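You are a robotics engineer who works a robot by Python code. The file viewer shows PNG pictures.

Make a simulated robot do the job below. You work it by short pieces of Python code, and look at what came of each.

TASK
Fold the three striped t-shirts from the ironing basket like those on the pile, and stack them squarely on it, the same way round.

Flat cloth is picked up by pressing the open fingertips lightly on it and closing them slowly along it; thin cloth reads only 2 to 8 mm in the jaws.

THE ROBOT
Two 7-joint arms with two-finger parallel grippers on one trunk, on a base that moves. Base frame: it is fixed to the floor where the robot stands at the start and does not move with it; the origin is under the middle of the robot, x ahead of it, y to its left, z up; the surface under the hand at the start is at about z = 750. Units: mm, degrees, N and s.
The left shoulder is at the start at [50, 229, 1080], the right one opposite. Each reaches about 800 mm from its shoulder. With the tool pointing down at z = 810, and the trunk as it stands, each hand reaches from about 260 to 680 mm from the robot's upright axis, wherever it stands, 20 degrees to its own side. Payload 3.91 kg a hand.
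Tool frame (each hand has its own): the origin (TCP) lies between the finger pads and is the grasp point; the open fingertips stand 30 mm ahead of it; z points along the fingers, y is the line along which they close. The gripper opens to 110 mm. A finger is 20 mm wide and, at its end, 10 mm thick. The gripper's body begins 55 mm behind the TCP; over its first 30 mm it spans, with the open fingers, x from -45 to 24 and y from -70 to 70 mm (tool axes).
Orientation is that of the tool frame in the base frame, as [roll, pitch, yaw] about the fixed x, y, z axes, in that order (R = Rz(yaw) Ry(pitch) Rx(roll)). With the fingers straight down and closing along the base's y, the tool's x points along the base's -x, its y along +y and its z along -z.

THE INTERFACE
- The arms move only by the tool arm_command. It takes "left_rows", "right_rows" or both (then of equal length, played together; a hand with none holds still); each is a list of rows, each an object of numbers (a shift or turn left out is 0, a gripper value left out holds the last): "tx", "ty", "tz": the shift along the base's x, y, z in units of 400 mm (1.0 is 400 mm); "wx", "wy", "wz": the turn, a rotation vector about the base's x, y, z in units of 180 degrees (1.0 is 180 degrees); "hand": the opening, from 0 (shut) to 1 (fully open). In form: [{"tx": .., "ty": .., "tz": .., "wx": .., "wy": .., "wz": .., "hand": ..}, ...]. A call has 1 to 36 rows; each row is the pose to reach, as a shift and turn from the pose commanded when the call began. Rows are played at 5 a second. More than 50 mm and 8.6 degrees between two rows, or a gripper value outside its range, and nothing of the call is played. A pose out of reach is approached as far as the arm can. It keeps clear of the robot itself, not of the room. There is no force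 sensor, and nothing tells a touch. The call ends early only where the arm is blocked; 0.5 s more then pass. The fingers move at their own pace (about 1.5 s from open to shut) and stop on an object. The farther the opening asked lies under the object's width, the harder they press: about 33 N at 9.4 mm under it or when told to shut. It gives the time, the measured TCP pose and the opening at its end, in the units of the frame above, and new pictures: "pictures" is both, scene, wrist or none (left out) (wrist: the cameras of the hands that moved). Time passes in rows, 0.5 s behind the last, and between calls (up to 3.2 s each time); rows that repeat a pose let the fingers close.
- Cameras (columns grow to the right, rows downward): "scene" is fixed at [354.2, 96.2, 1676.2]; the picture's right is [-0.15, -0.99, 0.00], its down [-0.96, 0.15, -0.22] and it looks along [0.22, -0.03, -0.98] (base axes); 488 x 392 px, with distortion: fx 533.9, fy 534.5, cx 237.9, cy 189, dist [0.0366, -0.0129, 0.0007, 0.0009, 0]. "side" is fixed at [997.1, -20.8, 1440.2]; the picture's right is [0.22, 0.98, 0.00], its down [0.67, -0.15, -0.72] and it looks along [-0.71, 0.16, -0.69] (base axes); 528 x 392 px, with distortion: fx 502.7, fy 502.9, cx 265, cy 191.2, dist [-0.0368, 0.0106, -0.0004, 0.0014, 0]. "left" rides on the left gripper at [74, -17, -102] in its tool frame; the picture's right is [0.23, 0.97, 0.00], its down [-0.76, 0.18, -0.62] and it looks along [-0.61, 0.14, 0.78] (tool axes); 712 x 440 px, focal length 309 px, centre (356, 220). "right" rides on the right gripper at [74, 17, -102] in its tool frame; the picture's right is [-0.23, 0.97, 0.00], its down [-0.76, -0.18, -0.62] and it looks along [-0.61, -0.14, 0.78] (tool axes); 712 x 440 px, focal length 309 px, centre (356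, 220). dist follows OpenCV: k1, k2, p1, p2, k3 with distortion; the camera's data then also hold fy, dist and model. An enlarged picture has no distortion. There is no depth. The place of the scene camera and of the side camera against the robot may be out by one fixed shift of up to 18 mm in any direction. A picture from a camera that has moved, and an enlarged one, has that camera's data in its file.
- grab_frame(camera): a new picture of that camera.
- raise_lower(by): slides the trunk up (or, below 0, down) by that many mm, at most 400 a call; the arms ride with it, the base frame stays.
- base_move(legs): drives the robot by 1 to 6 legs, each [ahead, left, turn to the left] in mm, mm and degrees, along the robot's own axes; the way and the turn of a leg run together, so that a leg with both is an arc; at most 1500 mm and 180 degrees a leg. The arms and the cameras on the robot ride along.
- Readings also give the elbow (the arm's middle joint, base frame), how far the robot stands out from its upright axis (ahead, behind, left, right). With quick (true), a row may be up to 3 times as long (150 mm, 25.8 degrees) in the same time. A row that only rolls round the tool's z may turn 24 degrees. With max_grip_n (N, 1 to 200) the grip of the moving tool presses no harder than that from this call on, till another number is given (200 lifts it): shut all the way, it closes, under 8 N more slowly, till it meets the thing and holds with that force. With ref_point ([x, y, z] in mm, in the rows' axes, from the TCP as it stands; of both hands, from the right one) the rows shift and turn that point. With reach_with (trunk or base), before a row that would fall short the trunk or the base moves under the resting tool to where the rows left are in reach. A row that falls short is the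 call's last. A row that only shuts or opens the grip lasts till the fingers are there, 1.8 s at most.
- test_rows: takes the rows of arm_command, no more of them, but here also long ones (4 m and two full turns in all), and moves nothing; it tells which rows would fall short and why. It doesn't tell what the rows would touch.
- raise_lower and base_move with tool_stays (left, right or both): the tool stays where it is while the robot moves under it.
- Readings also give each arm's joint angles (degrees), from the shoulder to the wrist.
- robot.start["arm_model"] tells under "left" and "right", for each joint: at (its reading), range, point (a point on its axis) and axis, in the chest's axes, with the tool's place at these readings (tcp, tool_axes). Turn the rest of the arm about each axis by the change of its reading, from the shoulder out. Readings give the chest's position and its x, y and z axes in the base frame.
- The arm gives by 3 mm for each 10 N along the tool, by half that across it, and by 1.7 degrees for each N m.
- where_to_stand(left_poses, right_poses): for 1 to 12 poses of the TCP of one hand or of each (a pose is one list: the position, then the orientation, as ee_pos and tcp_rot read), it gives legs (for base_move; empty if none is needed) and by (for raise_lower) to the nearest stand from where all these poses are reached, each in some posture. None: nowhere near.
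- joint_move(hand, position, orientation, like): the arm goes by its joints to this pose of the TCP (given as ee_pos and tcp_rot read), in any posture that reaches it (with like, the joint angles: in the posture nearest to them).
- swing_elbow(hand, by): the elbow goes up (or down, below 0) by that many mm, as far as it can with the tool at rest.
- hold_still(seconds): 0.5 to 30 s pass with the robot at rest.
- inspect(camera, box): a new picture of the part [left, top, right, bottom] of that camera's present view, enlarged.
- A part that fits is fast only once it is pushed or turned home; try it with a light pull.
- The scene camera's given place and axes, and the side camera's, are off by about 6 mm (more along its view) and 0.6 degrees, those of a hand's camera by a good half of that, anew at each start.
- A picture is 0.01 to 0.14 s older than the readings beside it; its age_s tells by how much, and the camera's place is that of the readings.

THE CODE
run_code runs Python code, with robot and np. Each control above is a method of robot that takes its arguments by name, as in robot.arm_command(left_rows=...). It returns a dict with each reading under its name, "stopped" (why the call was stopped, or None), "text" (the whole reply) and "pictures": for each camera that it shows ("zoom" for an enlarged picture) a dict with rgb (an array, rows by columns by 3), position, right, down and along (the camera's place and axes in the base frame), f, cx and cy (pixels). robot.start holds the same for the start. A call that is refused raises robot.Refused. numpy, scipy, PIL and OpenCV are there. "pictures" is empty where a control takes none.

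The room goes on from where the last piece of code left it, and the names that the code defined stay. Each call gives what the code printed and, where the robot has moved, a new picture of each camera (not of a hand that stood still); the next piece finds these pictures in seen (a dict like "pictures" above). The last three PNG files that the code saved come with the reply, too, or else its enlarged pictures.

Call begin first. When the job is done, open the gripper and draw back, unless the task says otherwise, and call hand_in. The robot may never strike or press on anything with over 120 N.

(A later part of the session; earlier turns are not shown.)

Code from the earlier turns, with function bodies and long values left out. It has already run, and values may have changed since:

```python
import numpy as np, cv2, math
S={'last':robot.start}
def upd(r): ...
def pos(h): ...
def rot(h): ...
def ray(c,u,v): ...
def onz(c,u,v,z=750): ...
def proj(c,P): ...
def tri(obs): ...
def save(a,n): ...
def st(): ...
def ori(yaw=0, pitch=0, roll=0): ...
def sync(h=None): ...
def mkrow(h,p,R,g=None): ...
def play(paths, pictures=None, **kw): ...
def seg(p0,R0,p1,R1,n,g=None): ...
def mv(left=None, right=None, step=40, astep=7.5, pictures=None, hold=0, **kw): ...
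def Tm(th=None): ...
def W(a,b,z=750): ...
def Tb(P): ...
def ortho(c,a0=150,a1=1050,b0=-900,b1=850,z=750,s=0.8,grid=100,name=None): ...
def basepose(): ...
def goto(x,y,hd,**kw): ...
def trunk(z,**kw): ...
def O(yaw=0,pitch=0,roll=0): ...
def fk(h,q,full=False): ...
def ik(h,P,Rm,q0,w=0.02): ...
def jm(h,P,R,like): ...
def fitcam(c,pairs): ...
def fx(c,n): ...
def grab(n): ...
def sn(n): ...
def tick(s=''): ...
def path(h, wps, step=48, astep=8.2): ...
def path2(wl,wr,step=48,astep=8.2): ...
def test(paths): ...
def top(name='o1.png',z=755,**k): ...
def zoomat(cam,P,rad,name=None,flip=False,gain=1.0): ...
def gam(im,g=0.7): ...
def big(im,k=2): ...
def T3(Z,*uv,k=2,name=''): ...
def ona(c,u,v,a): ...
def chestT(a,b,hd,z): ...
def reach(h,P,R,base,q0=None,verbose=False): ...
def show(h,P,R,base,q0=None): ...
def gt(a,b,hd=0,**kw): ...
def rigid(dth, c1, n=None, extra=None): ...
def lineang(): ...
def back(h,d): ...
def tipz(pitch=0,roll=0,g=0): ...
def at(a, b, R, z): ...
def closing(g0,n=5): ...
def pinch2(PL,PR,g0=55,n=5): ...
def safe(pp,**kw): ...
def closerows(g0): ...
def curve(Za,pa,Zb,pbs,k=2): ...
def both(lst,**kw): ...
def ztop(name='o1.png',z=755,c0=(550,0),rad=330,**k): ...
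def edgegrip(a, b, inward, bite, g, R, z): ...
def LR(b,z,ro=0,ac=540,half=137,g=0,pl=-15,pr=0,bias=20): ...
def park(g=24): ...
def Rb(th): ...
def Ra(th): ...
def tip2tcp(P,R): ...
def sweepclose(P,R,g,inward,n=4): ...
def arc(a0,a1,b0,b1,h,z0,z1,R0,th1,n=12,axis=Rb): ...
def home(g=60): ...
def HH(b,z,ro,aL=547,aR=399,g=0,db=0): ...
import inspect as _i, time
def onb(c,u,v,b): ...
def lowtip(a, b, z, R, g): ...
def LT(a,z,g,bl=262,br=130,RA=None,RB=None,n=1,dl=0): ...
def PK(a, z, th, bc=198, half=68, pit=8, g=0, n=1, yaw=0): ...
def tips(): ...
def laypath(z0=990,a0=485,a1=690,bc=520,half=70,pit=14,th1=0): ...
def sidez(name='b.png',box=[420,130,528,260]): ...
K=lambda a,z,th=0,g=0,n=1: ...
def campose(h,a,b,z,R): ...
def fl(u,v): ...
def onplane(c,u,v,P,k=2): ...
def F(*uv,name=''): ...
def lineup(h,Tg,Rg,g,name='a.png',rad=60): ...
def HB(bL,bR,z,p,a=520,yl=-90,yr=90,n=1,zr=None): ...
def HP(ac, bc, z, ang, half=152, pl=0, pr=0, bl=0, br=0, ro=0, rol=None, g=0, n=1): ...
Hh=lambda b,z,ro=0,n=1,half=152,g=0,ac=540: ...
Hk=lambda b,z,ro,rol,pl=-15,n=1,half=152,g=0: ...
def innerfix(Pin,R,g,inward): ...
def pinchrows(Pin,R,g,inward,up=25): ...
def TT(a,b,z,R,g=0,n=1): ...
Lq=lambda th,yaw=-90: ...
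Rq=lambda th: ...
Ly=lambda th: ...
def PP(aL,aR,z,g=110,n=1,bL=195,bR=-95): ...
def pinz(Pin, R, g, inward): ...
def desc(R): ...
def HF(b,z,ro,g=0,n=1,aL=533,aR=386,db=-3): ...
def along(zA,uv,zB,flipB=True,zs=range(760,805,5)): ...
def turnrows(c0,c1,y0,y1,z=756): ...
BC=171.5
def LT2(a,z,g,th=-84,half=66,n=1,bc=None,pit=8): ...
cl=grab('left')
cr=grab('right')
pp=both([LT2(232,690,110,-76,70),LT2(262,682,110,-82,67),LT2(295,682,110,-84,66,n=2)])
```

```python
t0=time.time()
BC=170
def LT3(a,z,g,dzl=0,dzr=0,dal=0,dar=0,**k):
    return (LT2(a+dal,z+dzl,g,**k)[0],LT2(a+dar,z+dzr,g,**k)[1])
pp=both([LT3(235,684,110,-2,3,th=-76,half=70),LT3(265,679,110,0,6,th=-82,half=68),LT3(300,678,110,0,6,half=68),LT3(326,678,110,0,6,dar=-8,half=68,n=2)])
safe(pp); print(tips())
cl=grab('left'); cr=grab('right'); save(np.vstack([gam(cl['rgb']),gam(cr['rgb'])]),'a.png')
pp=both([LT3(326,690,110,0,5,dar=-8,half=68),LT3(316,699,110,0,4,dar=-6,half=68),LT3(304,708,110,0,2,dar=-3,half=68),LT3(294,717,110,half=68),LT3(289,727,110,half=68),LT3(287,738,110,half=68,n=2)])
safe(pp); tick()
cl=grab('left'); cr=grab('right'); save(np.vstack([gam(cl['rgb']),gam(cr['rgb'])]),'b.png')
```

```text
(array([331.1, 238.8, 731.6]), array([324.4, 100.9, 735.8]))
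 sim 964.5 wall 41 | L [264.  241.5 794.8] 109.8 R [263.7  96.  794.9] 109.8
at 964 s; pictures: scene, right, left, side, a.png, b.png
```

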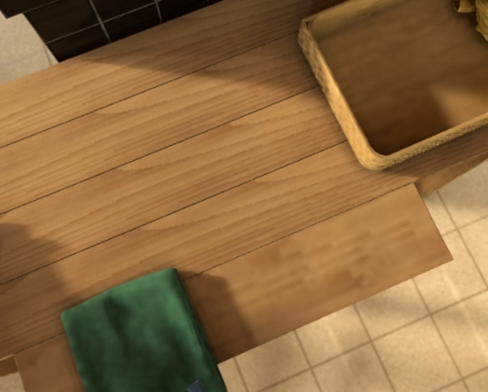

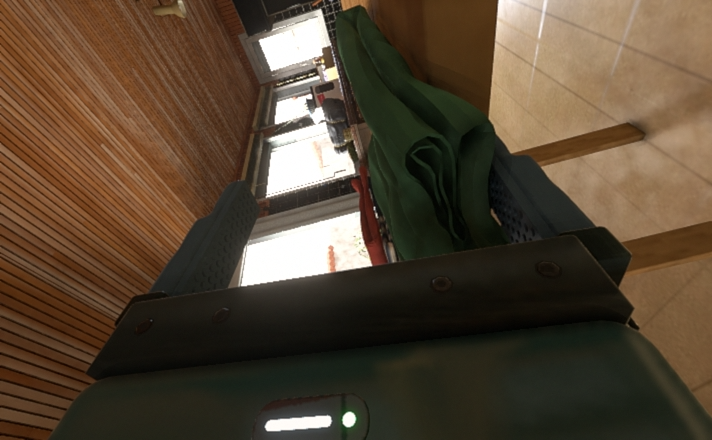

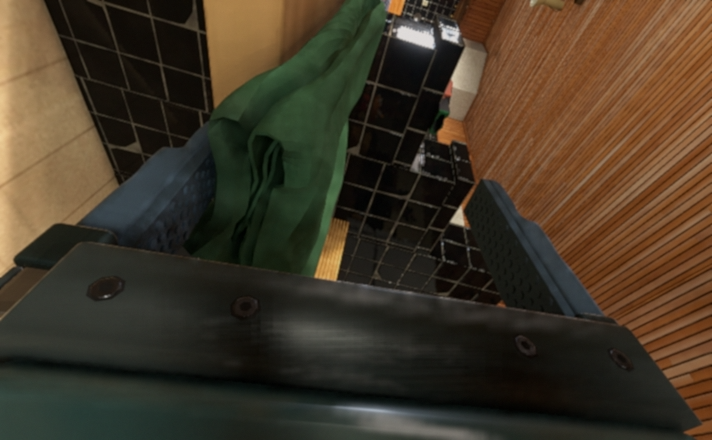

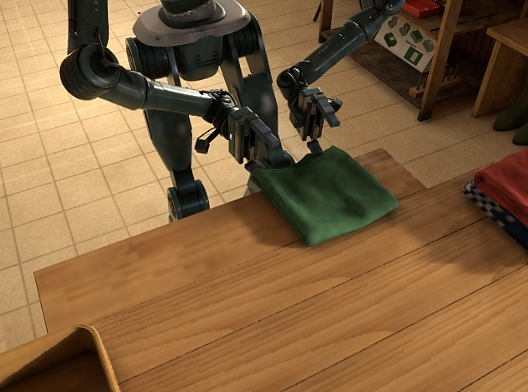

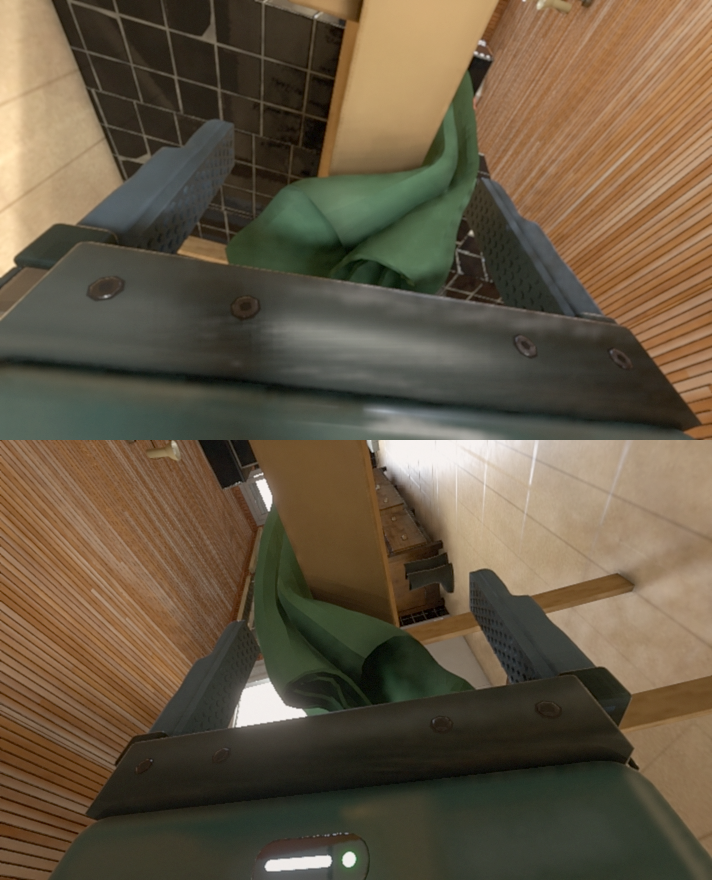

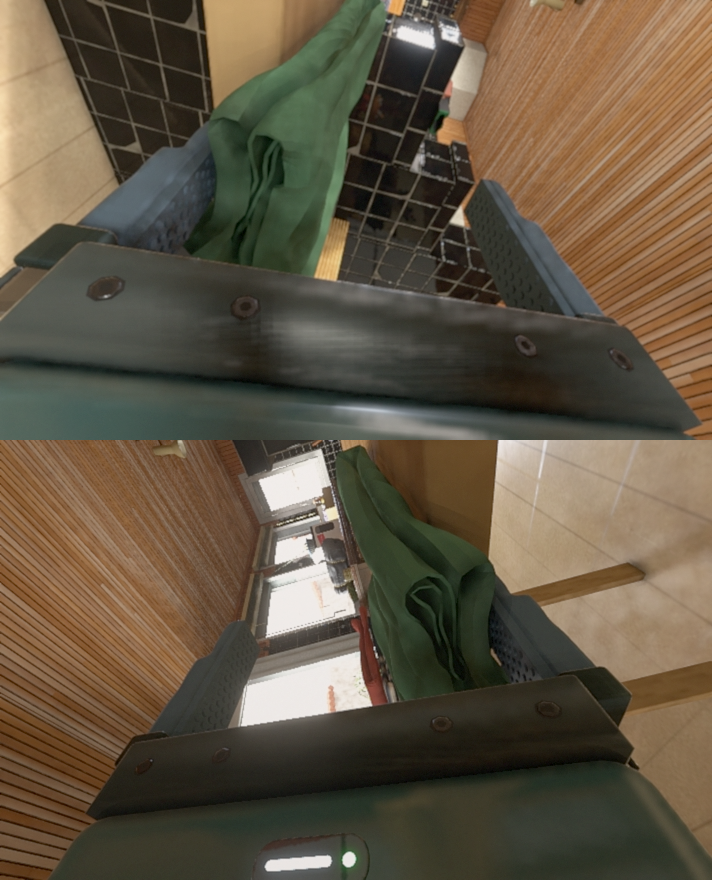

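```python
t0=time.time()
k=dict(half=68)
pp=both([LT3(286,747,110,**k),LT3(286,755,98,**k),LT3(287,758,84,**k),LT3(288,758,70,**k),LT3(289,758,56,**k),LT3(290,758,42,**k),LT3(290,758,28,**k),LT3(290,758,14,**k),LT3(290,761,0,n=3,**k)])
safe(pp)
zl=robot.inspect(camera='left',box=[220,90,480,290])['pictures']['zoom']
zr=robot.inspect(camera='right',box=[260,90,520,290])['pictures']['zoom']
save(np.vstack([gam(zl['rgb']),gam(zr['rgb'])]),'a.png')
z3=zoomat('side',W(330,170,760),150); save(big(gam(z3['rgb'],0.7),2),'b.png')
top(a0=250,a1=600,b0=-20,b1=350,s=2.2,z=768); print(tips()); tick()
```

```text
(array([291.1, 237.6, 759.7]), array([291.7, 100.8, 760.3]))
 sim 967.1 wall 61 | L [261.6 241.8 762.8] 6.7 R [262.2  96.5 763.5] 7.5
at 967 s; pictures: scene, right, left, side, a.png, b.png, o1.png
```

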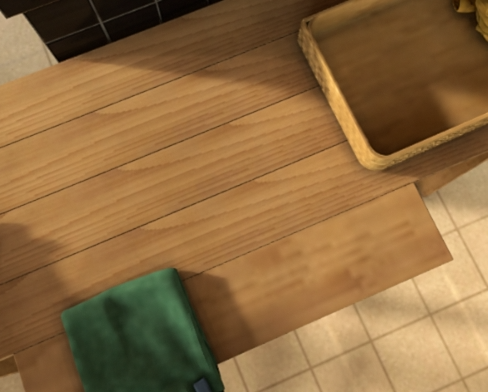

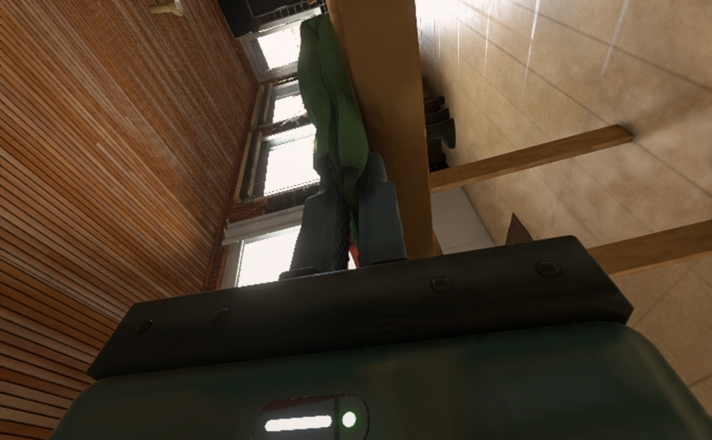

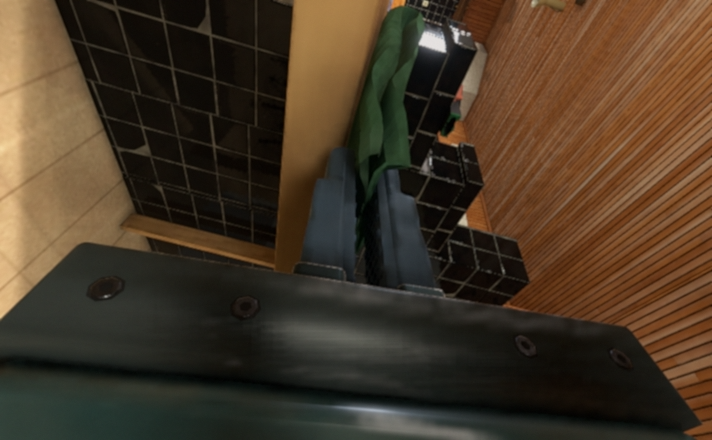

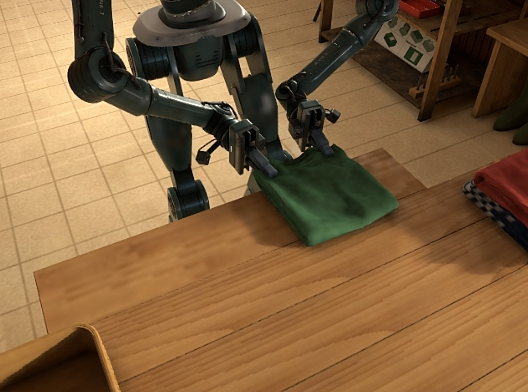

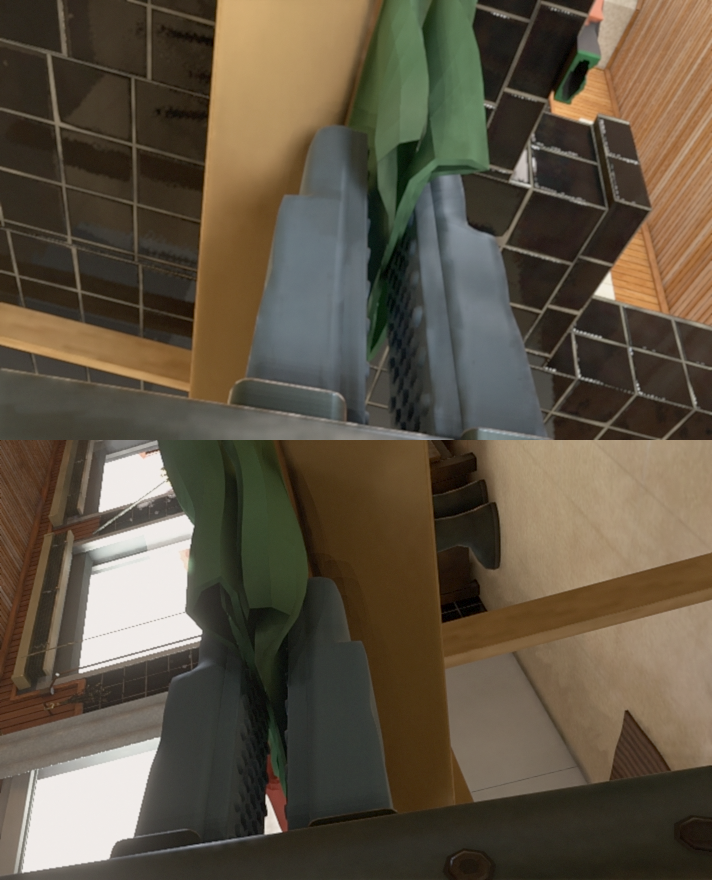

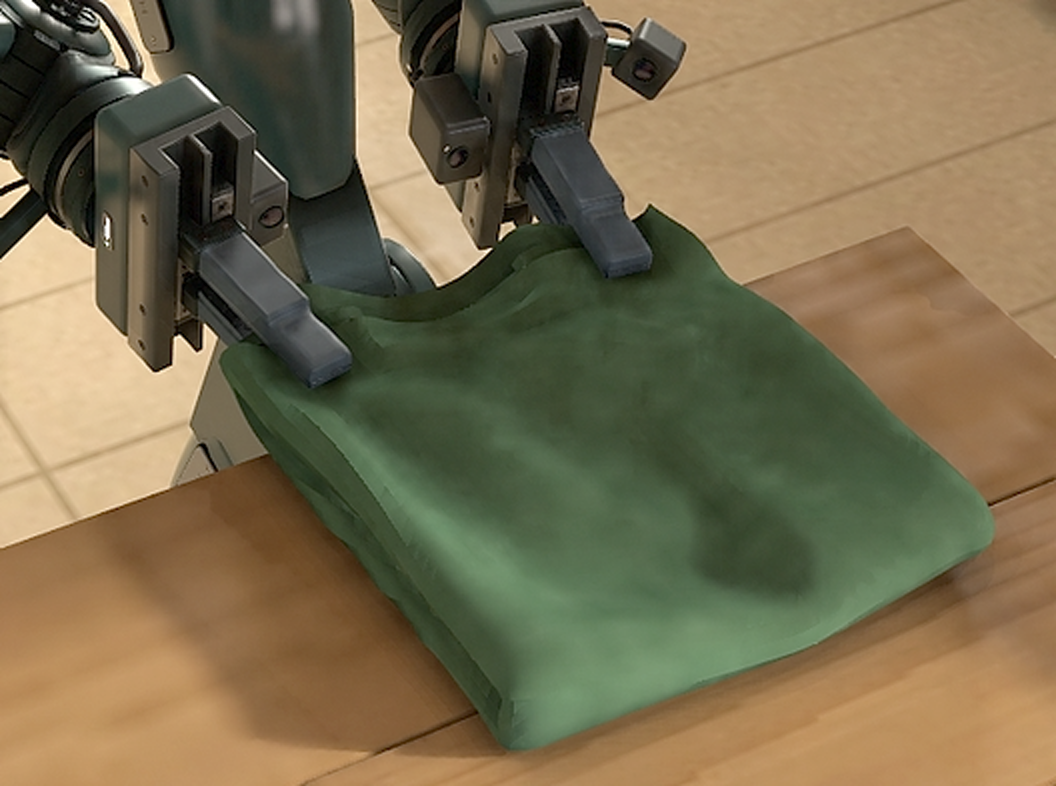

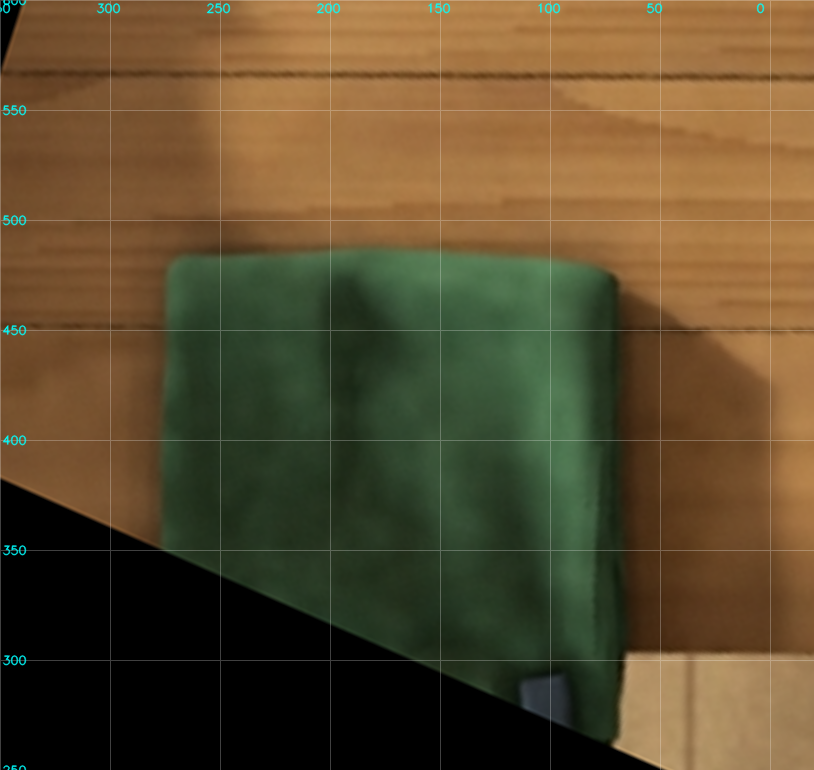

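```python
t0=time.time()
pp=both([PK(294,792,-76,169,68,9),PK(309,842,-60,169,68,10),PK(339,897,-42,169,68,11),PK(372,942,-25,169,68,12),PK(385,990,-10,172,68,12),PK(350,1040,-3,185,68,12),PK(295,1060,-3,200,68,12)])
safe(pp); print(tips()); tick()
gt(60,200,0); tick()
z3=zoomat('side',W(525,250,950),200); save(big(gam(z3['rgb'],0.7),2),'b.png')
```

```text
(array([ 294.5,  267.1, 1058.4]), array([ 295.2,  132.6, 1059.1]))
 sim 970.6 wall 92 | L [ 292.8  273.3 1087.7] 6.6 R [ 293.6  126.4 1088.4] 7.4
base [ 10.9 213.9  15. ] table [ 65.9 203.8]
 sim 972.4 wall 129 | L [ 524.6  330.4 1085.4] 6.6 R [ 525.7  183.6 1086.1] 7.4
at 973 s; pictures: scene, right, left, side, b.png
```

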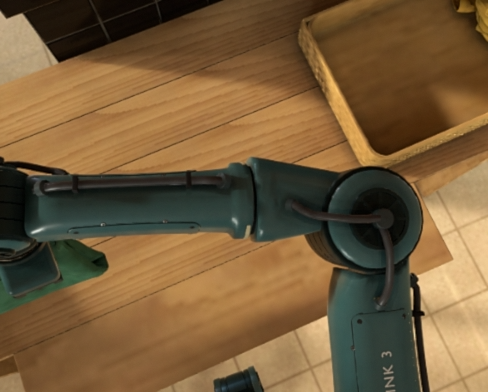

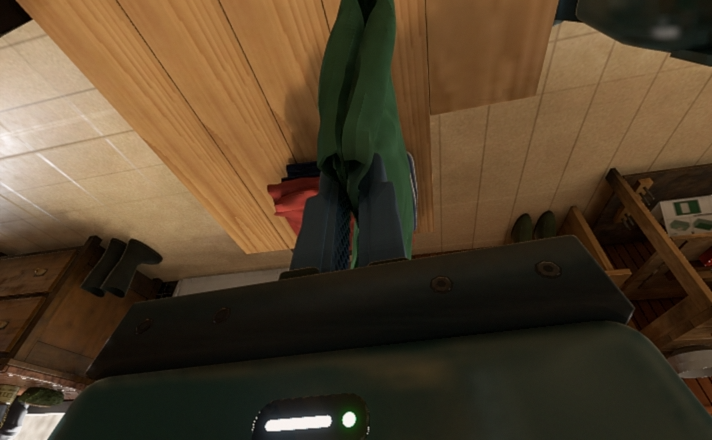

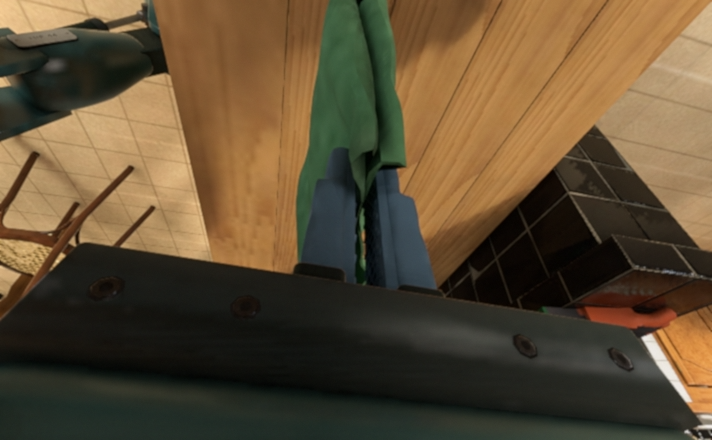

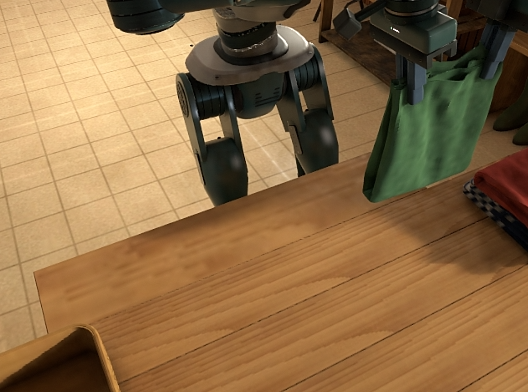

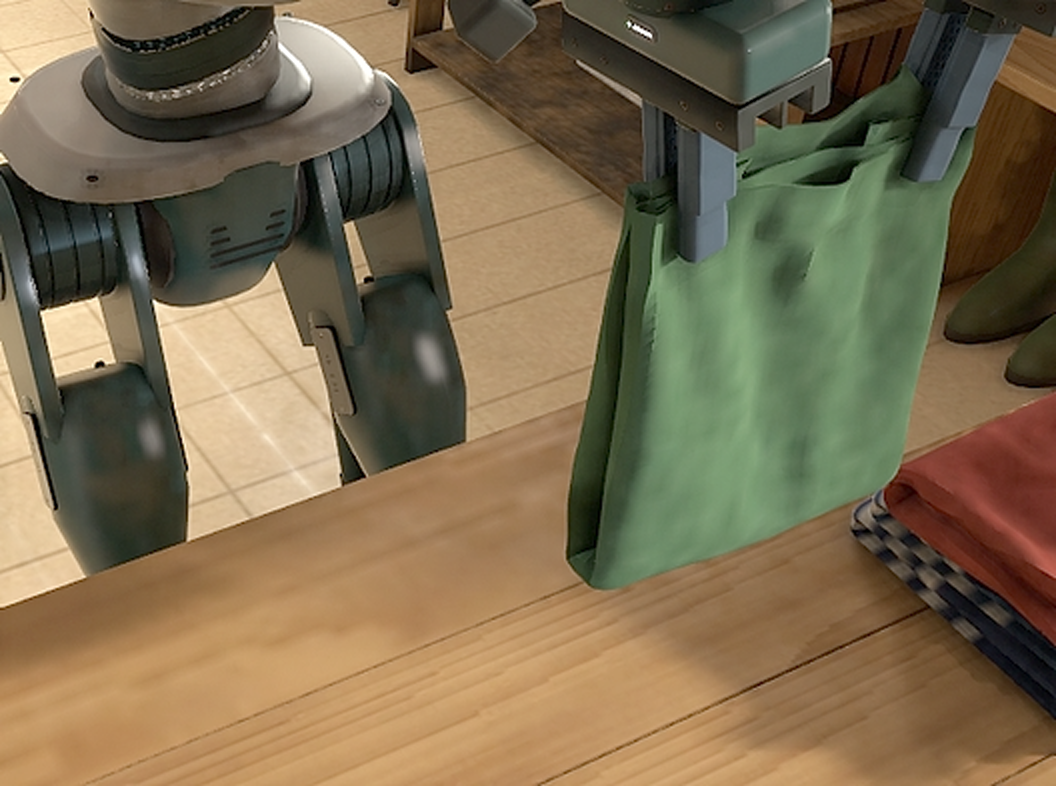

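```python
t0=time.time()
print(pos('left'),S['last']['left_opening'],S['last']['right_opening'])
assert S['last']['left_opening']>4 and S['last']['right_opening']>4
gt(85,360,7); tick()
K=lambda a,z,th=0,g=0,n=1: PK(a,z,th,520,68.5,14,g,n)
pp=both([PK(520,1055,0,492,68.5,14,n=2),K(494,1050,n=3),K(494,1030,n=4)])
safe(pp); print(tips()); tick()
z=sidez(box=[420,110,528,240])
```

```text
[ 421.2  454.9 1085.4] 6.6 7.4
STOPPED: stopped in leg 1: the robot was blocked (the scanner: something stands in the base's way); the commanded pose is now the measured one
base [-15.6 351.5  21.3] table [ 75.9 343.6]
 sim 980.4 wall 112 | L [ 522.2  523.4 1086.3] 6.6 R [ 539.9  376.6 1086.5] 7.4
(array([ 492.5,  587.9, 1028.3]), array([ 492.7,  452.7, 1029.1]))
 sim 983.2 wall 158 | L [ 492.5  595.  1057.4] 6.6 R [ 492.6  445.5 1058.2] 7.4
at 984 s; pictures: scene, right, left, side, b.png
```

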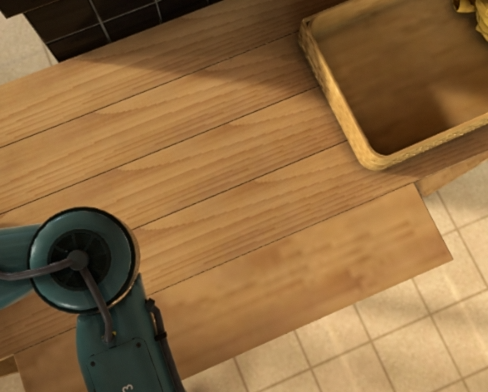

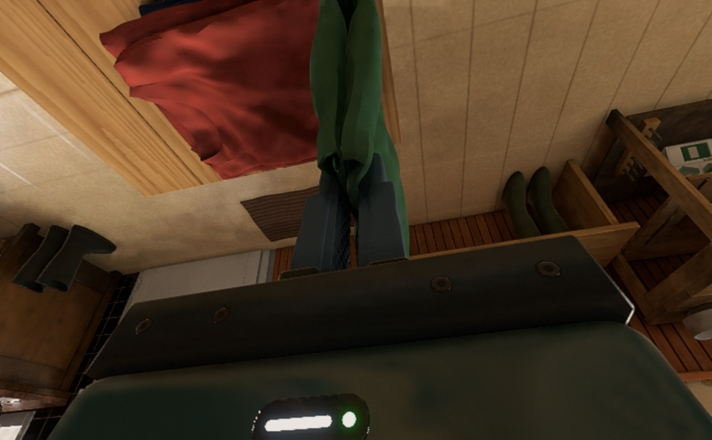

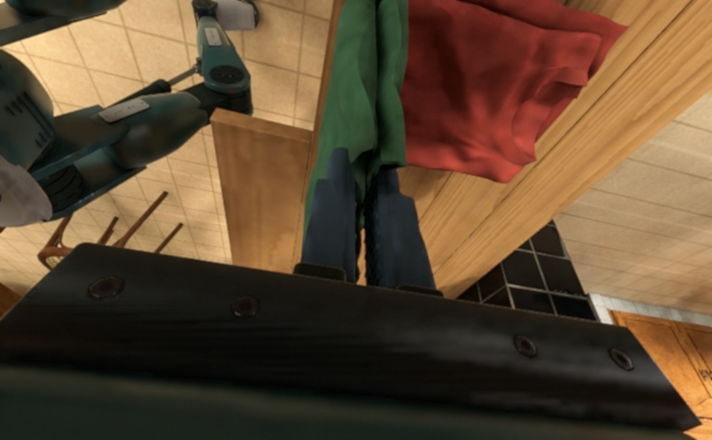

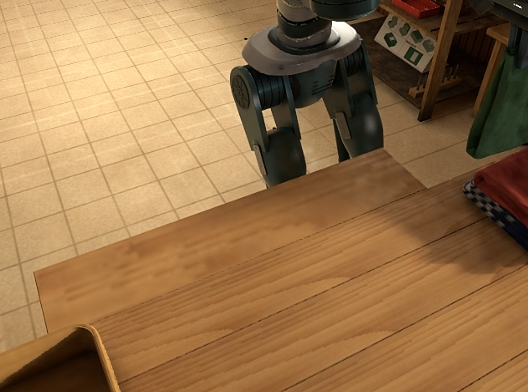

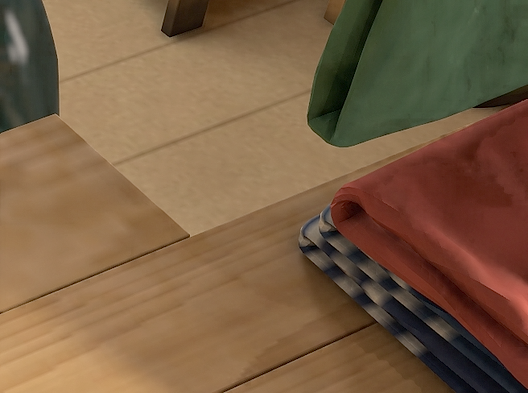

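```python
t0=time.time()
for uv in [(335,146),(312,128),(332,207),(352,186),(322,213)]:
    print(uv,[np.round(onb(z,*uv,b),0) for b in (422,430)])
test(both([K(500,1005),K(600,945),K(672,838),K(712,850,-14)]))
```

```text
(335, 146) [array([499., 422., 843.]), array([494., 430., 837.])]
(312, 128) [array([479., 422., 844.]), array([474., 430., 837.])]
(332, 207) [array([513., 422., 803.]), array([508., 430., 795.])]
(352, 186) [array([520., 422., 827.]), array([515., 430., 819.])]
(322, 213) [array([508., 422., 794.]), array([502., 430., 786.])]
every row is in reach
at 984 s; pictures: scene, side
```

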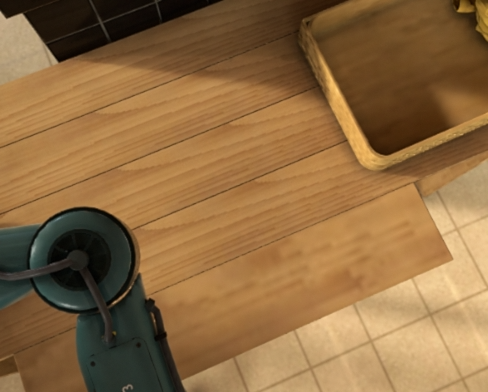

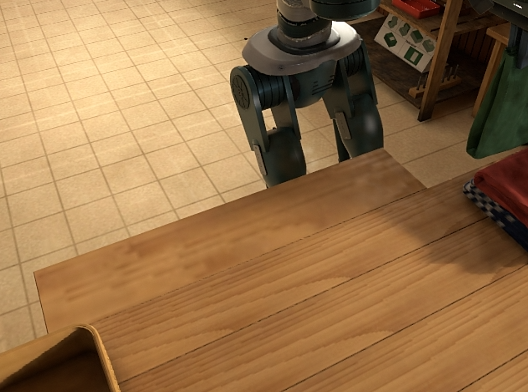

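```python
t0=time.time()
pp=both([K(506,1022,n=2),K(507,1006,n=2),K(528,995),K(550,982),K(575,965),K(600,944,n=2)])
safe(pp)
trunk(1125,tool_stays='both'); print(tips()); tick()
cl=grab('left'); cr=grab('right')
save(np.vstack([gam(cl['rgb']),gam(cr['rgb'])]),'a.png')
z=sidez(box=[420,110,528,240])
```

```text
(array([599.9, 585.6, 945.6]), array([600.4, 452.6, 943. ]))
 sim 987.7 wall 84 | L [599.9 592.7 974.7] 6.6 R [600.3 445.3 972.1] 7.4
at 988 s; pictures: scene, right, left, side, a.png, b.png
```

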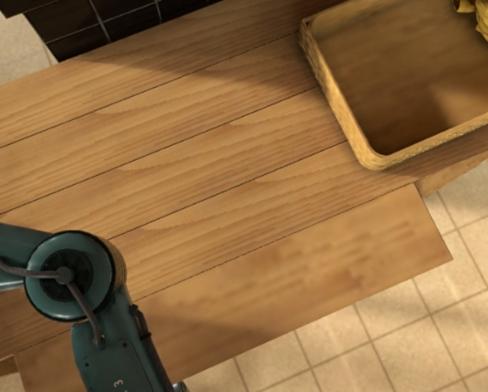

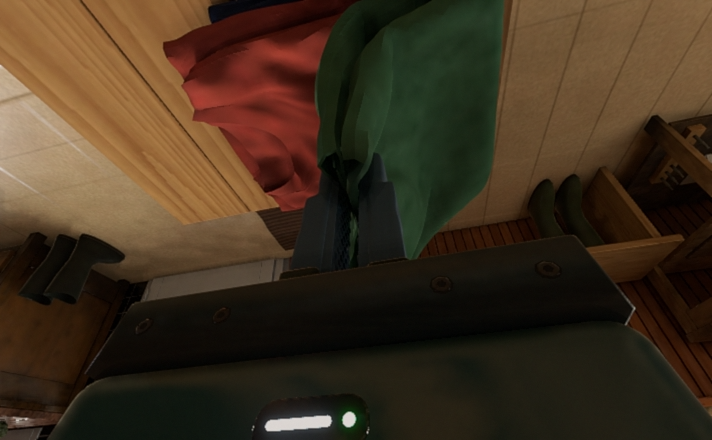

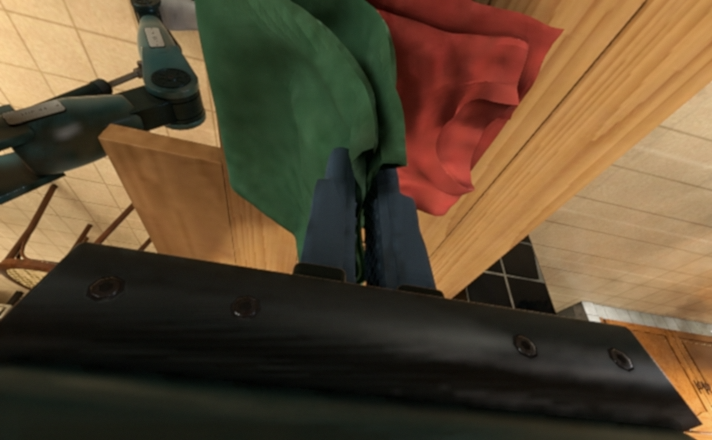

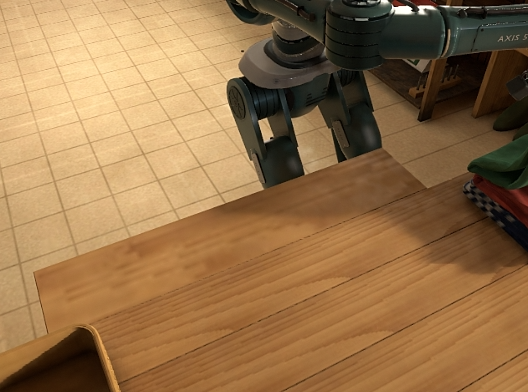

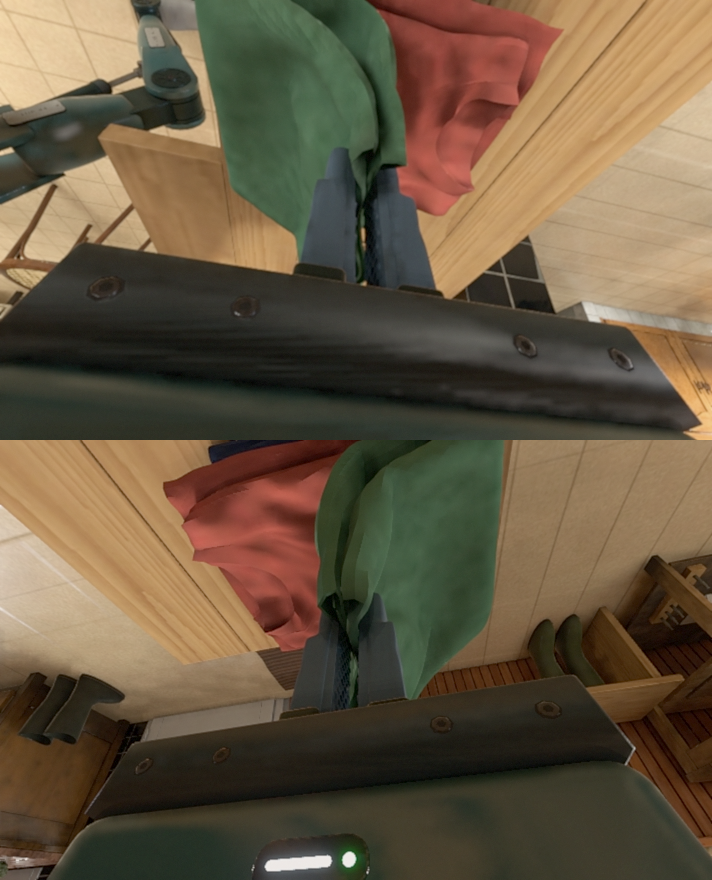

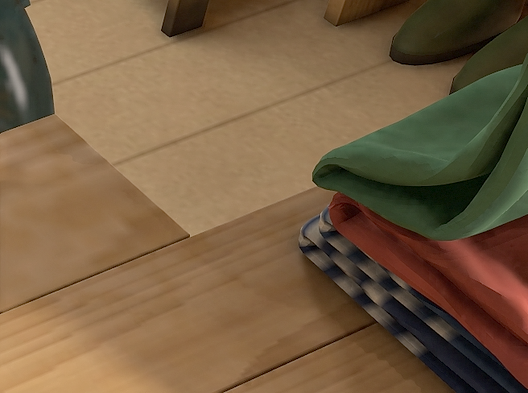

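```python
t0=time.time()
pp=both([K(622,924),K(642,901),K(658,877),K(669,856),K(675,840,n=2)]); safe(pp)
print(tips()); tick()
cl=grab('left'); cr=grab('right')
save(np.vstack([gam(cl['rgb']),gam(cr['rgb'])]),'a.png')
z=sidez(box=[420,110,528,240])
```

```text
(array([674.1, 590.5, 839. ]), array([674.5, 452.1, 841.6]))
 sim 989.3 wall 51 | L [674.1 597.9 868.1] 6.6 R [674.5 444.8 870.7] 7.4
at 989 s; pictures: scene, right, left, side, a.png, b.png
```

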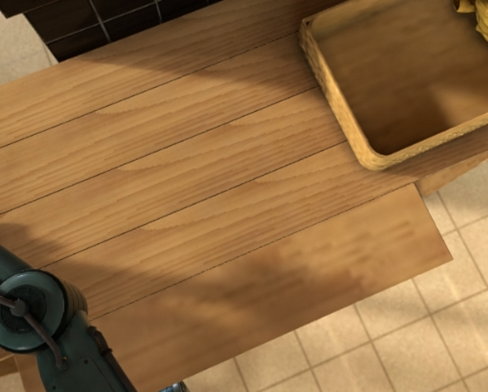

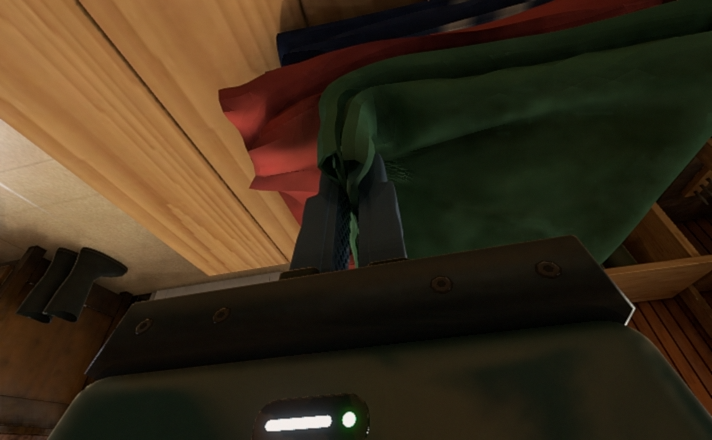

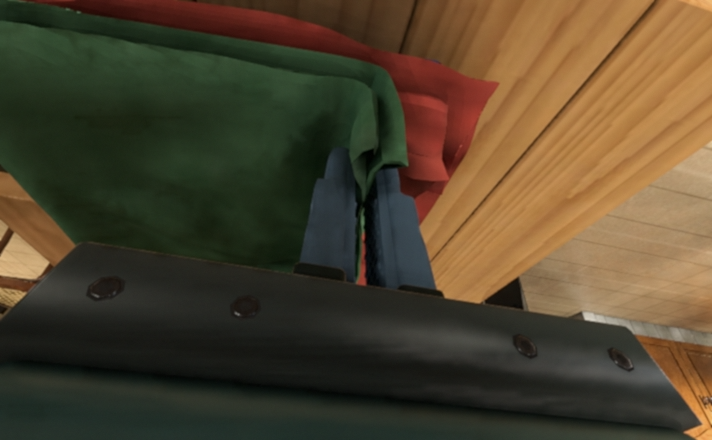

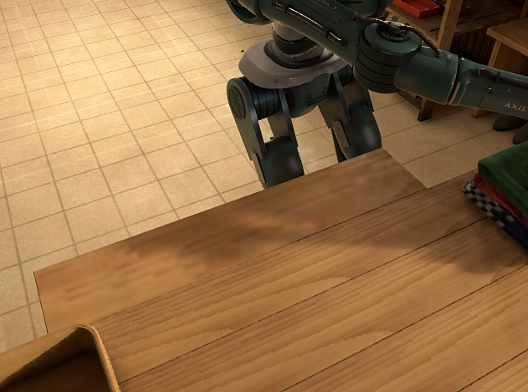

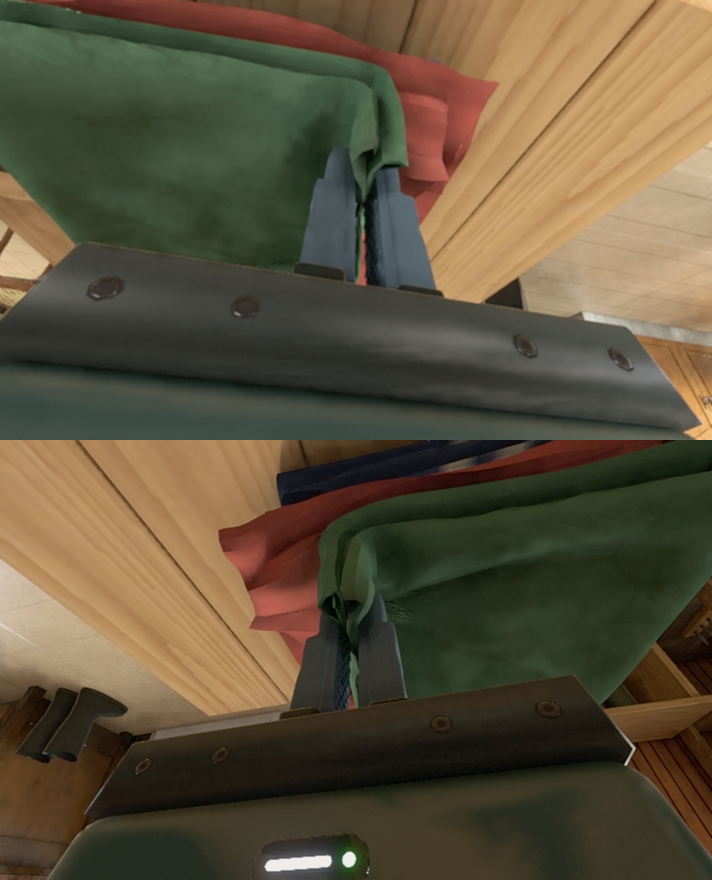

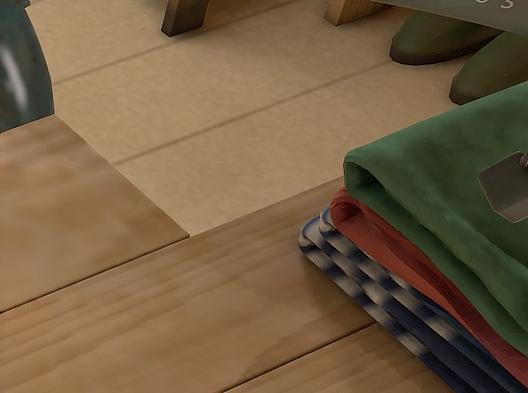

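```python
t0=time.time()
pp=both([K(679,842,-2,18),K(686,845,-5,32),K(693,848,-8,46),K(700,851,-11,60),K(707,854,-14,74),K(716,858,-17,84,n=2),K(724,882,-20,84),K(690,950,-15,84)])
safe(pp); tick()
Rv=Rb(-4)*O(-90,-16); Pv=campose('left',600,555,1160,Rv)
Rr_=O(90,40); Pr_=campose('right',600,150,890,Rr_)
pp=both([((W(610,590,1020),O(-90,0),110),(W(580,290,1010),O(80,15),110)),((Pv,Rv,110),(Pr_+[0,0,60],Rr_,110)),((Pv,Rv,110),(Pr_,Rr_,110))])
safe(pp)
cl=grab('left'); cr=grab('right')
save(gam(ortho(cl,420,820,360,700,z=835,s=1.8,grid=50)),'a.png')
z=zoomat('right',W(612,480,805),105); save(big(gam(z['rgb'][::-1,::-1]),2),'b.png')
tick()
```

```text
sim 991.8 wall 57 | L [678.4 599.7 978.8] 83.7 R [681.5 445.7 977.6] 83.9
 sim 994.3 wall 70 | L [ 626.2  510.4 1043. ] 109.7 R [615.6 272.1 858.4] 109.5
at 994 s; pictures: scene, right, left, side, a.png, b.png
```

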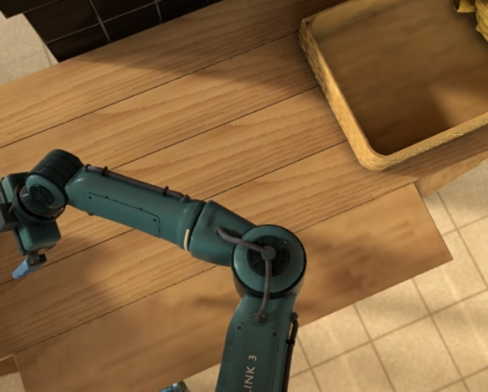

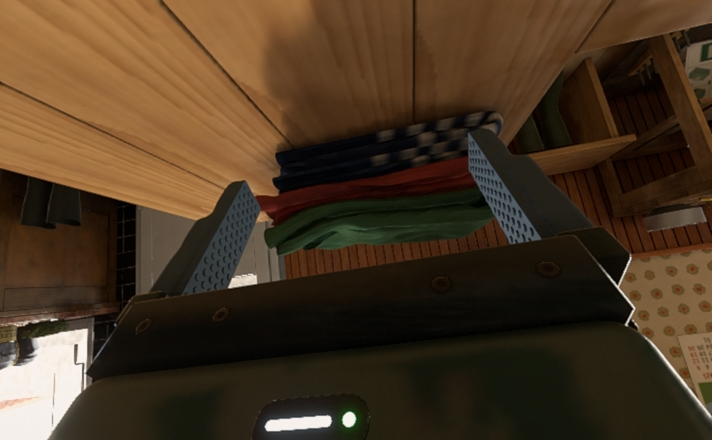

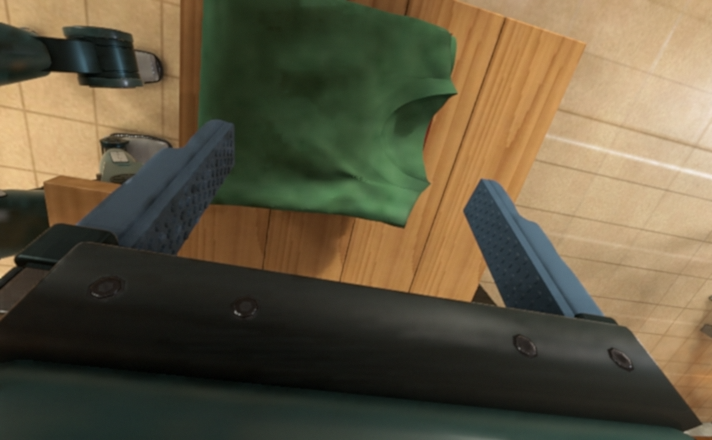

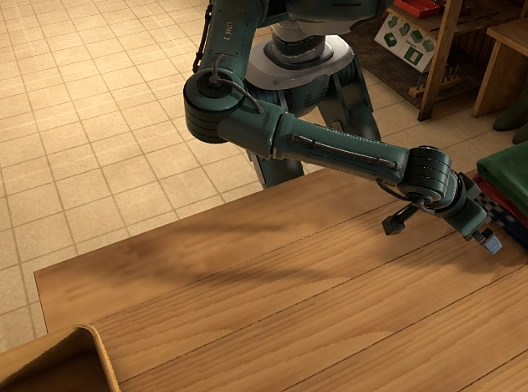

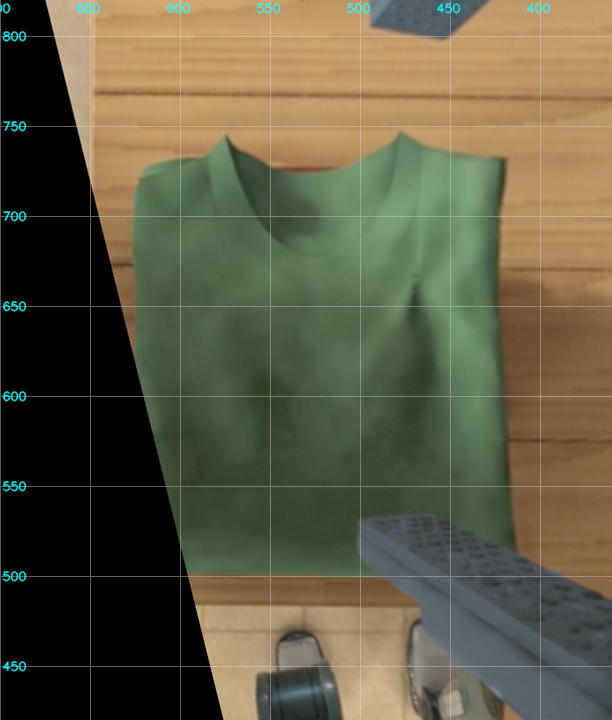

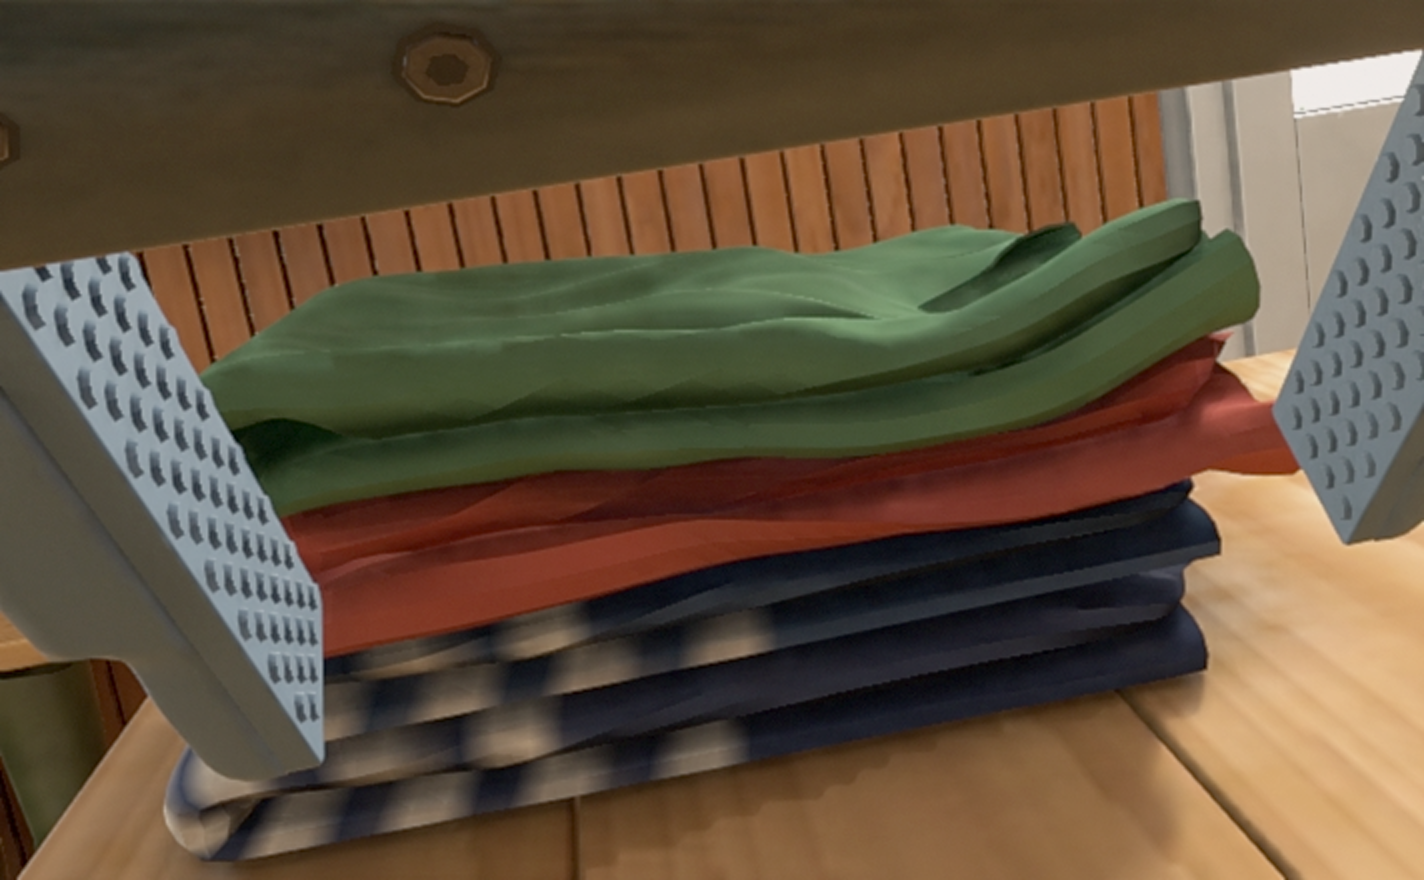

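```python
t0=time.time()
Kp=lambda a,z,n=1: PK(a,z,-12,522,82,12,24,n)
pp=both([((W(610,600,1000),O(-90,0),60),(W(600,300,980),O(88,25),60)),Kp(700,900),Kp(712,845),Kp(712,815,3),Kp(712,815,2),Kp(710,860,2),Kp(690,930)])
safe(pp); tick()
pp=both([((W(610,590,1020),O(-90,0),110),(W(580,290,1010),O(80,15),110)),((Pv,Rv,110),(Pr_+[0,0,60],Rr_,110)),((Pv,Rv,110),(Pr_,Rr_,110))])
safe(pp)
cl=grab('left'); cr=grab('right')
save(gam(ortho(cl,420,820,360,700,z=832,s=1.8,grid=50)),'a.png')
z=zoomat('right',W(612,480,805),105); save(big(gam(z['rgb'][::-1,::-1]),2),'b.png')
tick()
```

```text
sim 998.3 wall 47 | L [682.1 606.9 956.4] 24.4 R [685.3 432.5 959.6] 23.9
 sim 1000.7 wall 55 | L [ 625.   512.  1043.3] 109.9 R [616.  272.4 859.8] 109.7
at 1001 s; pictures: scene, side, a.png, b.png
```

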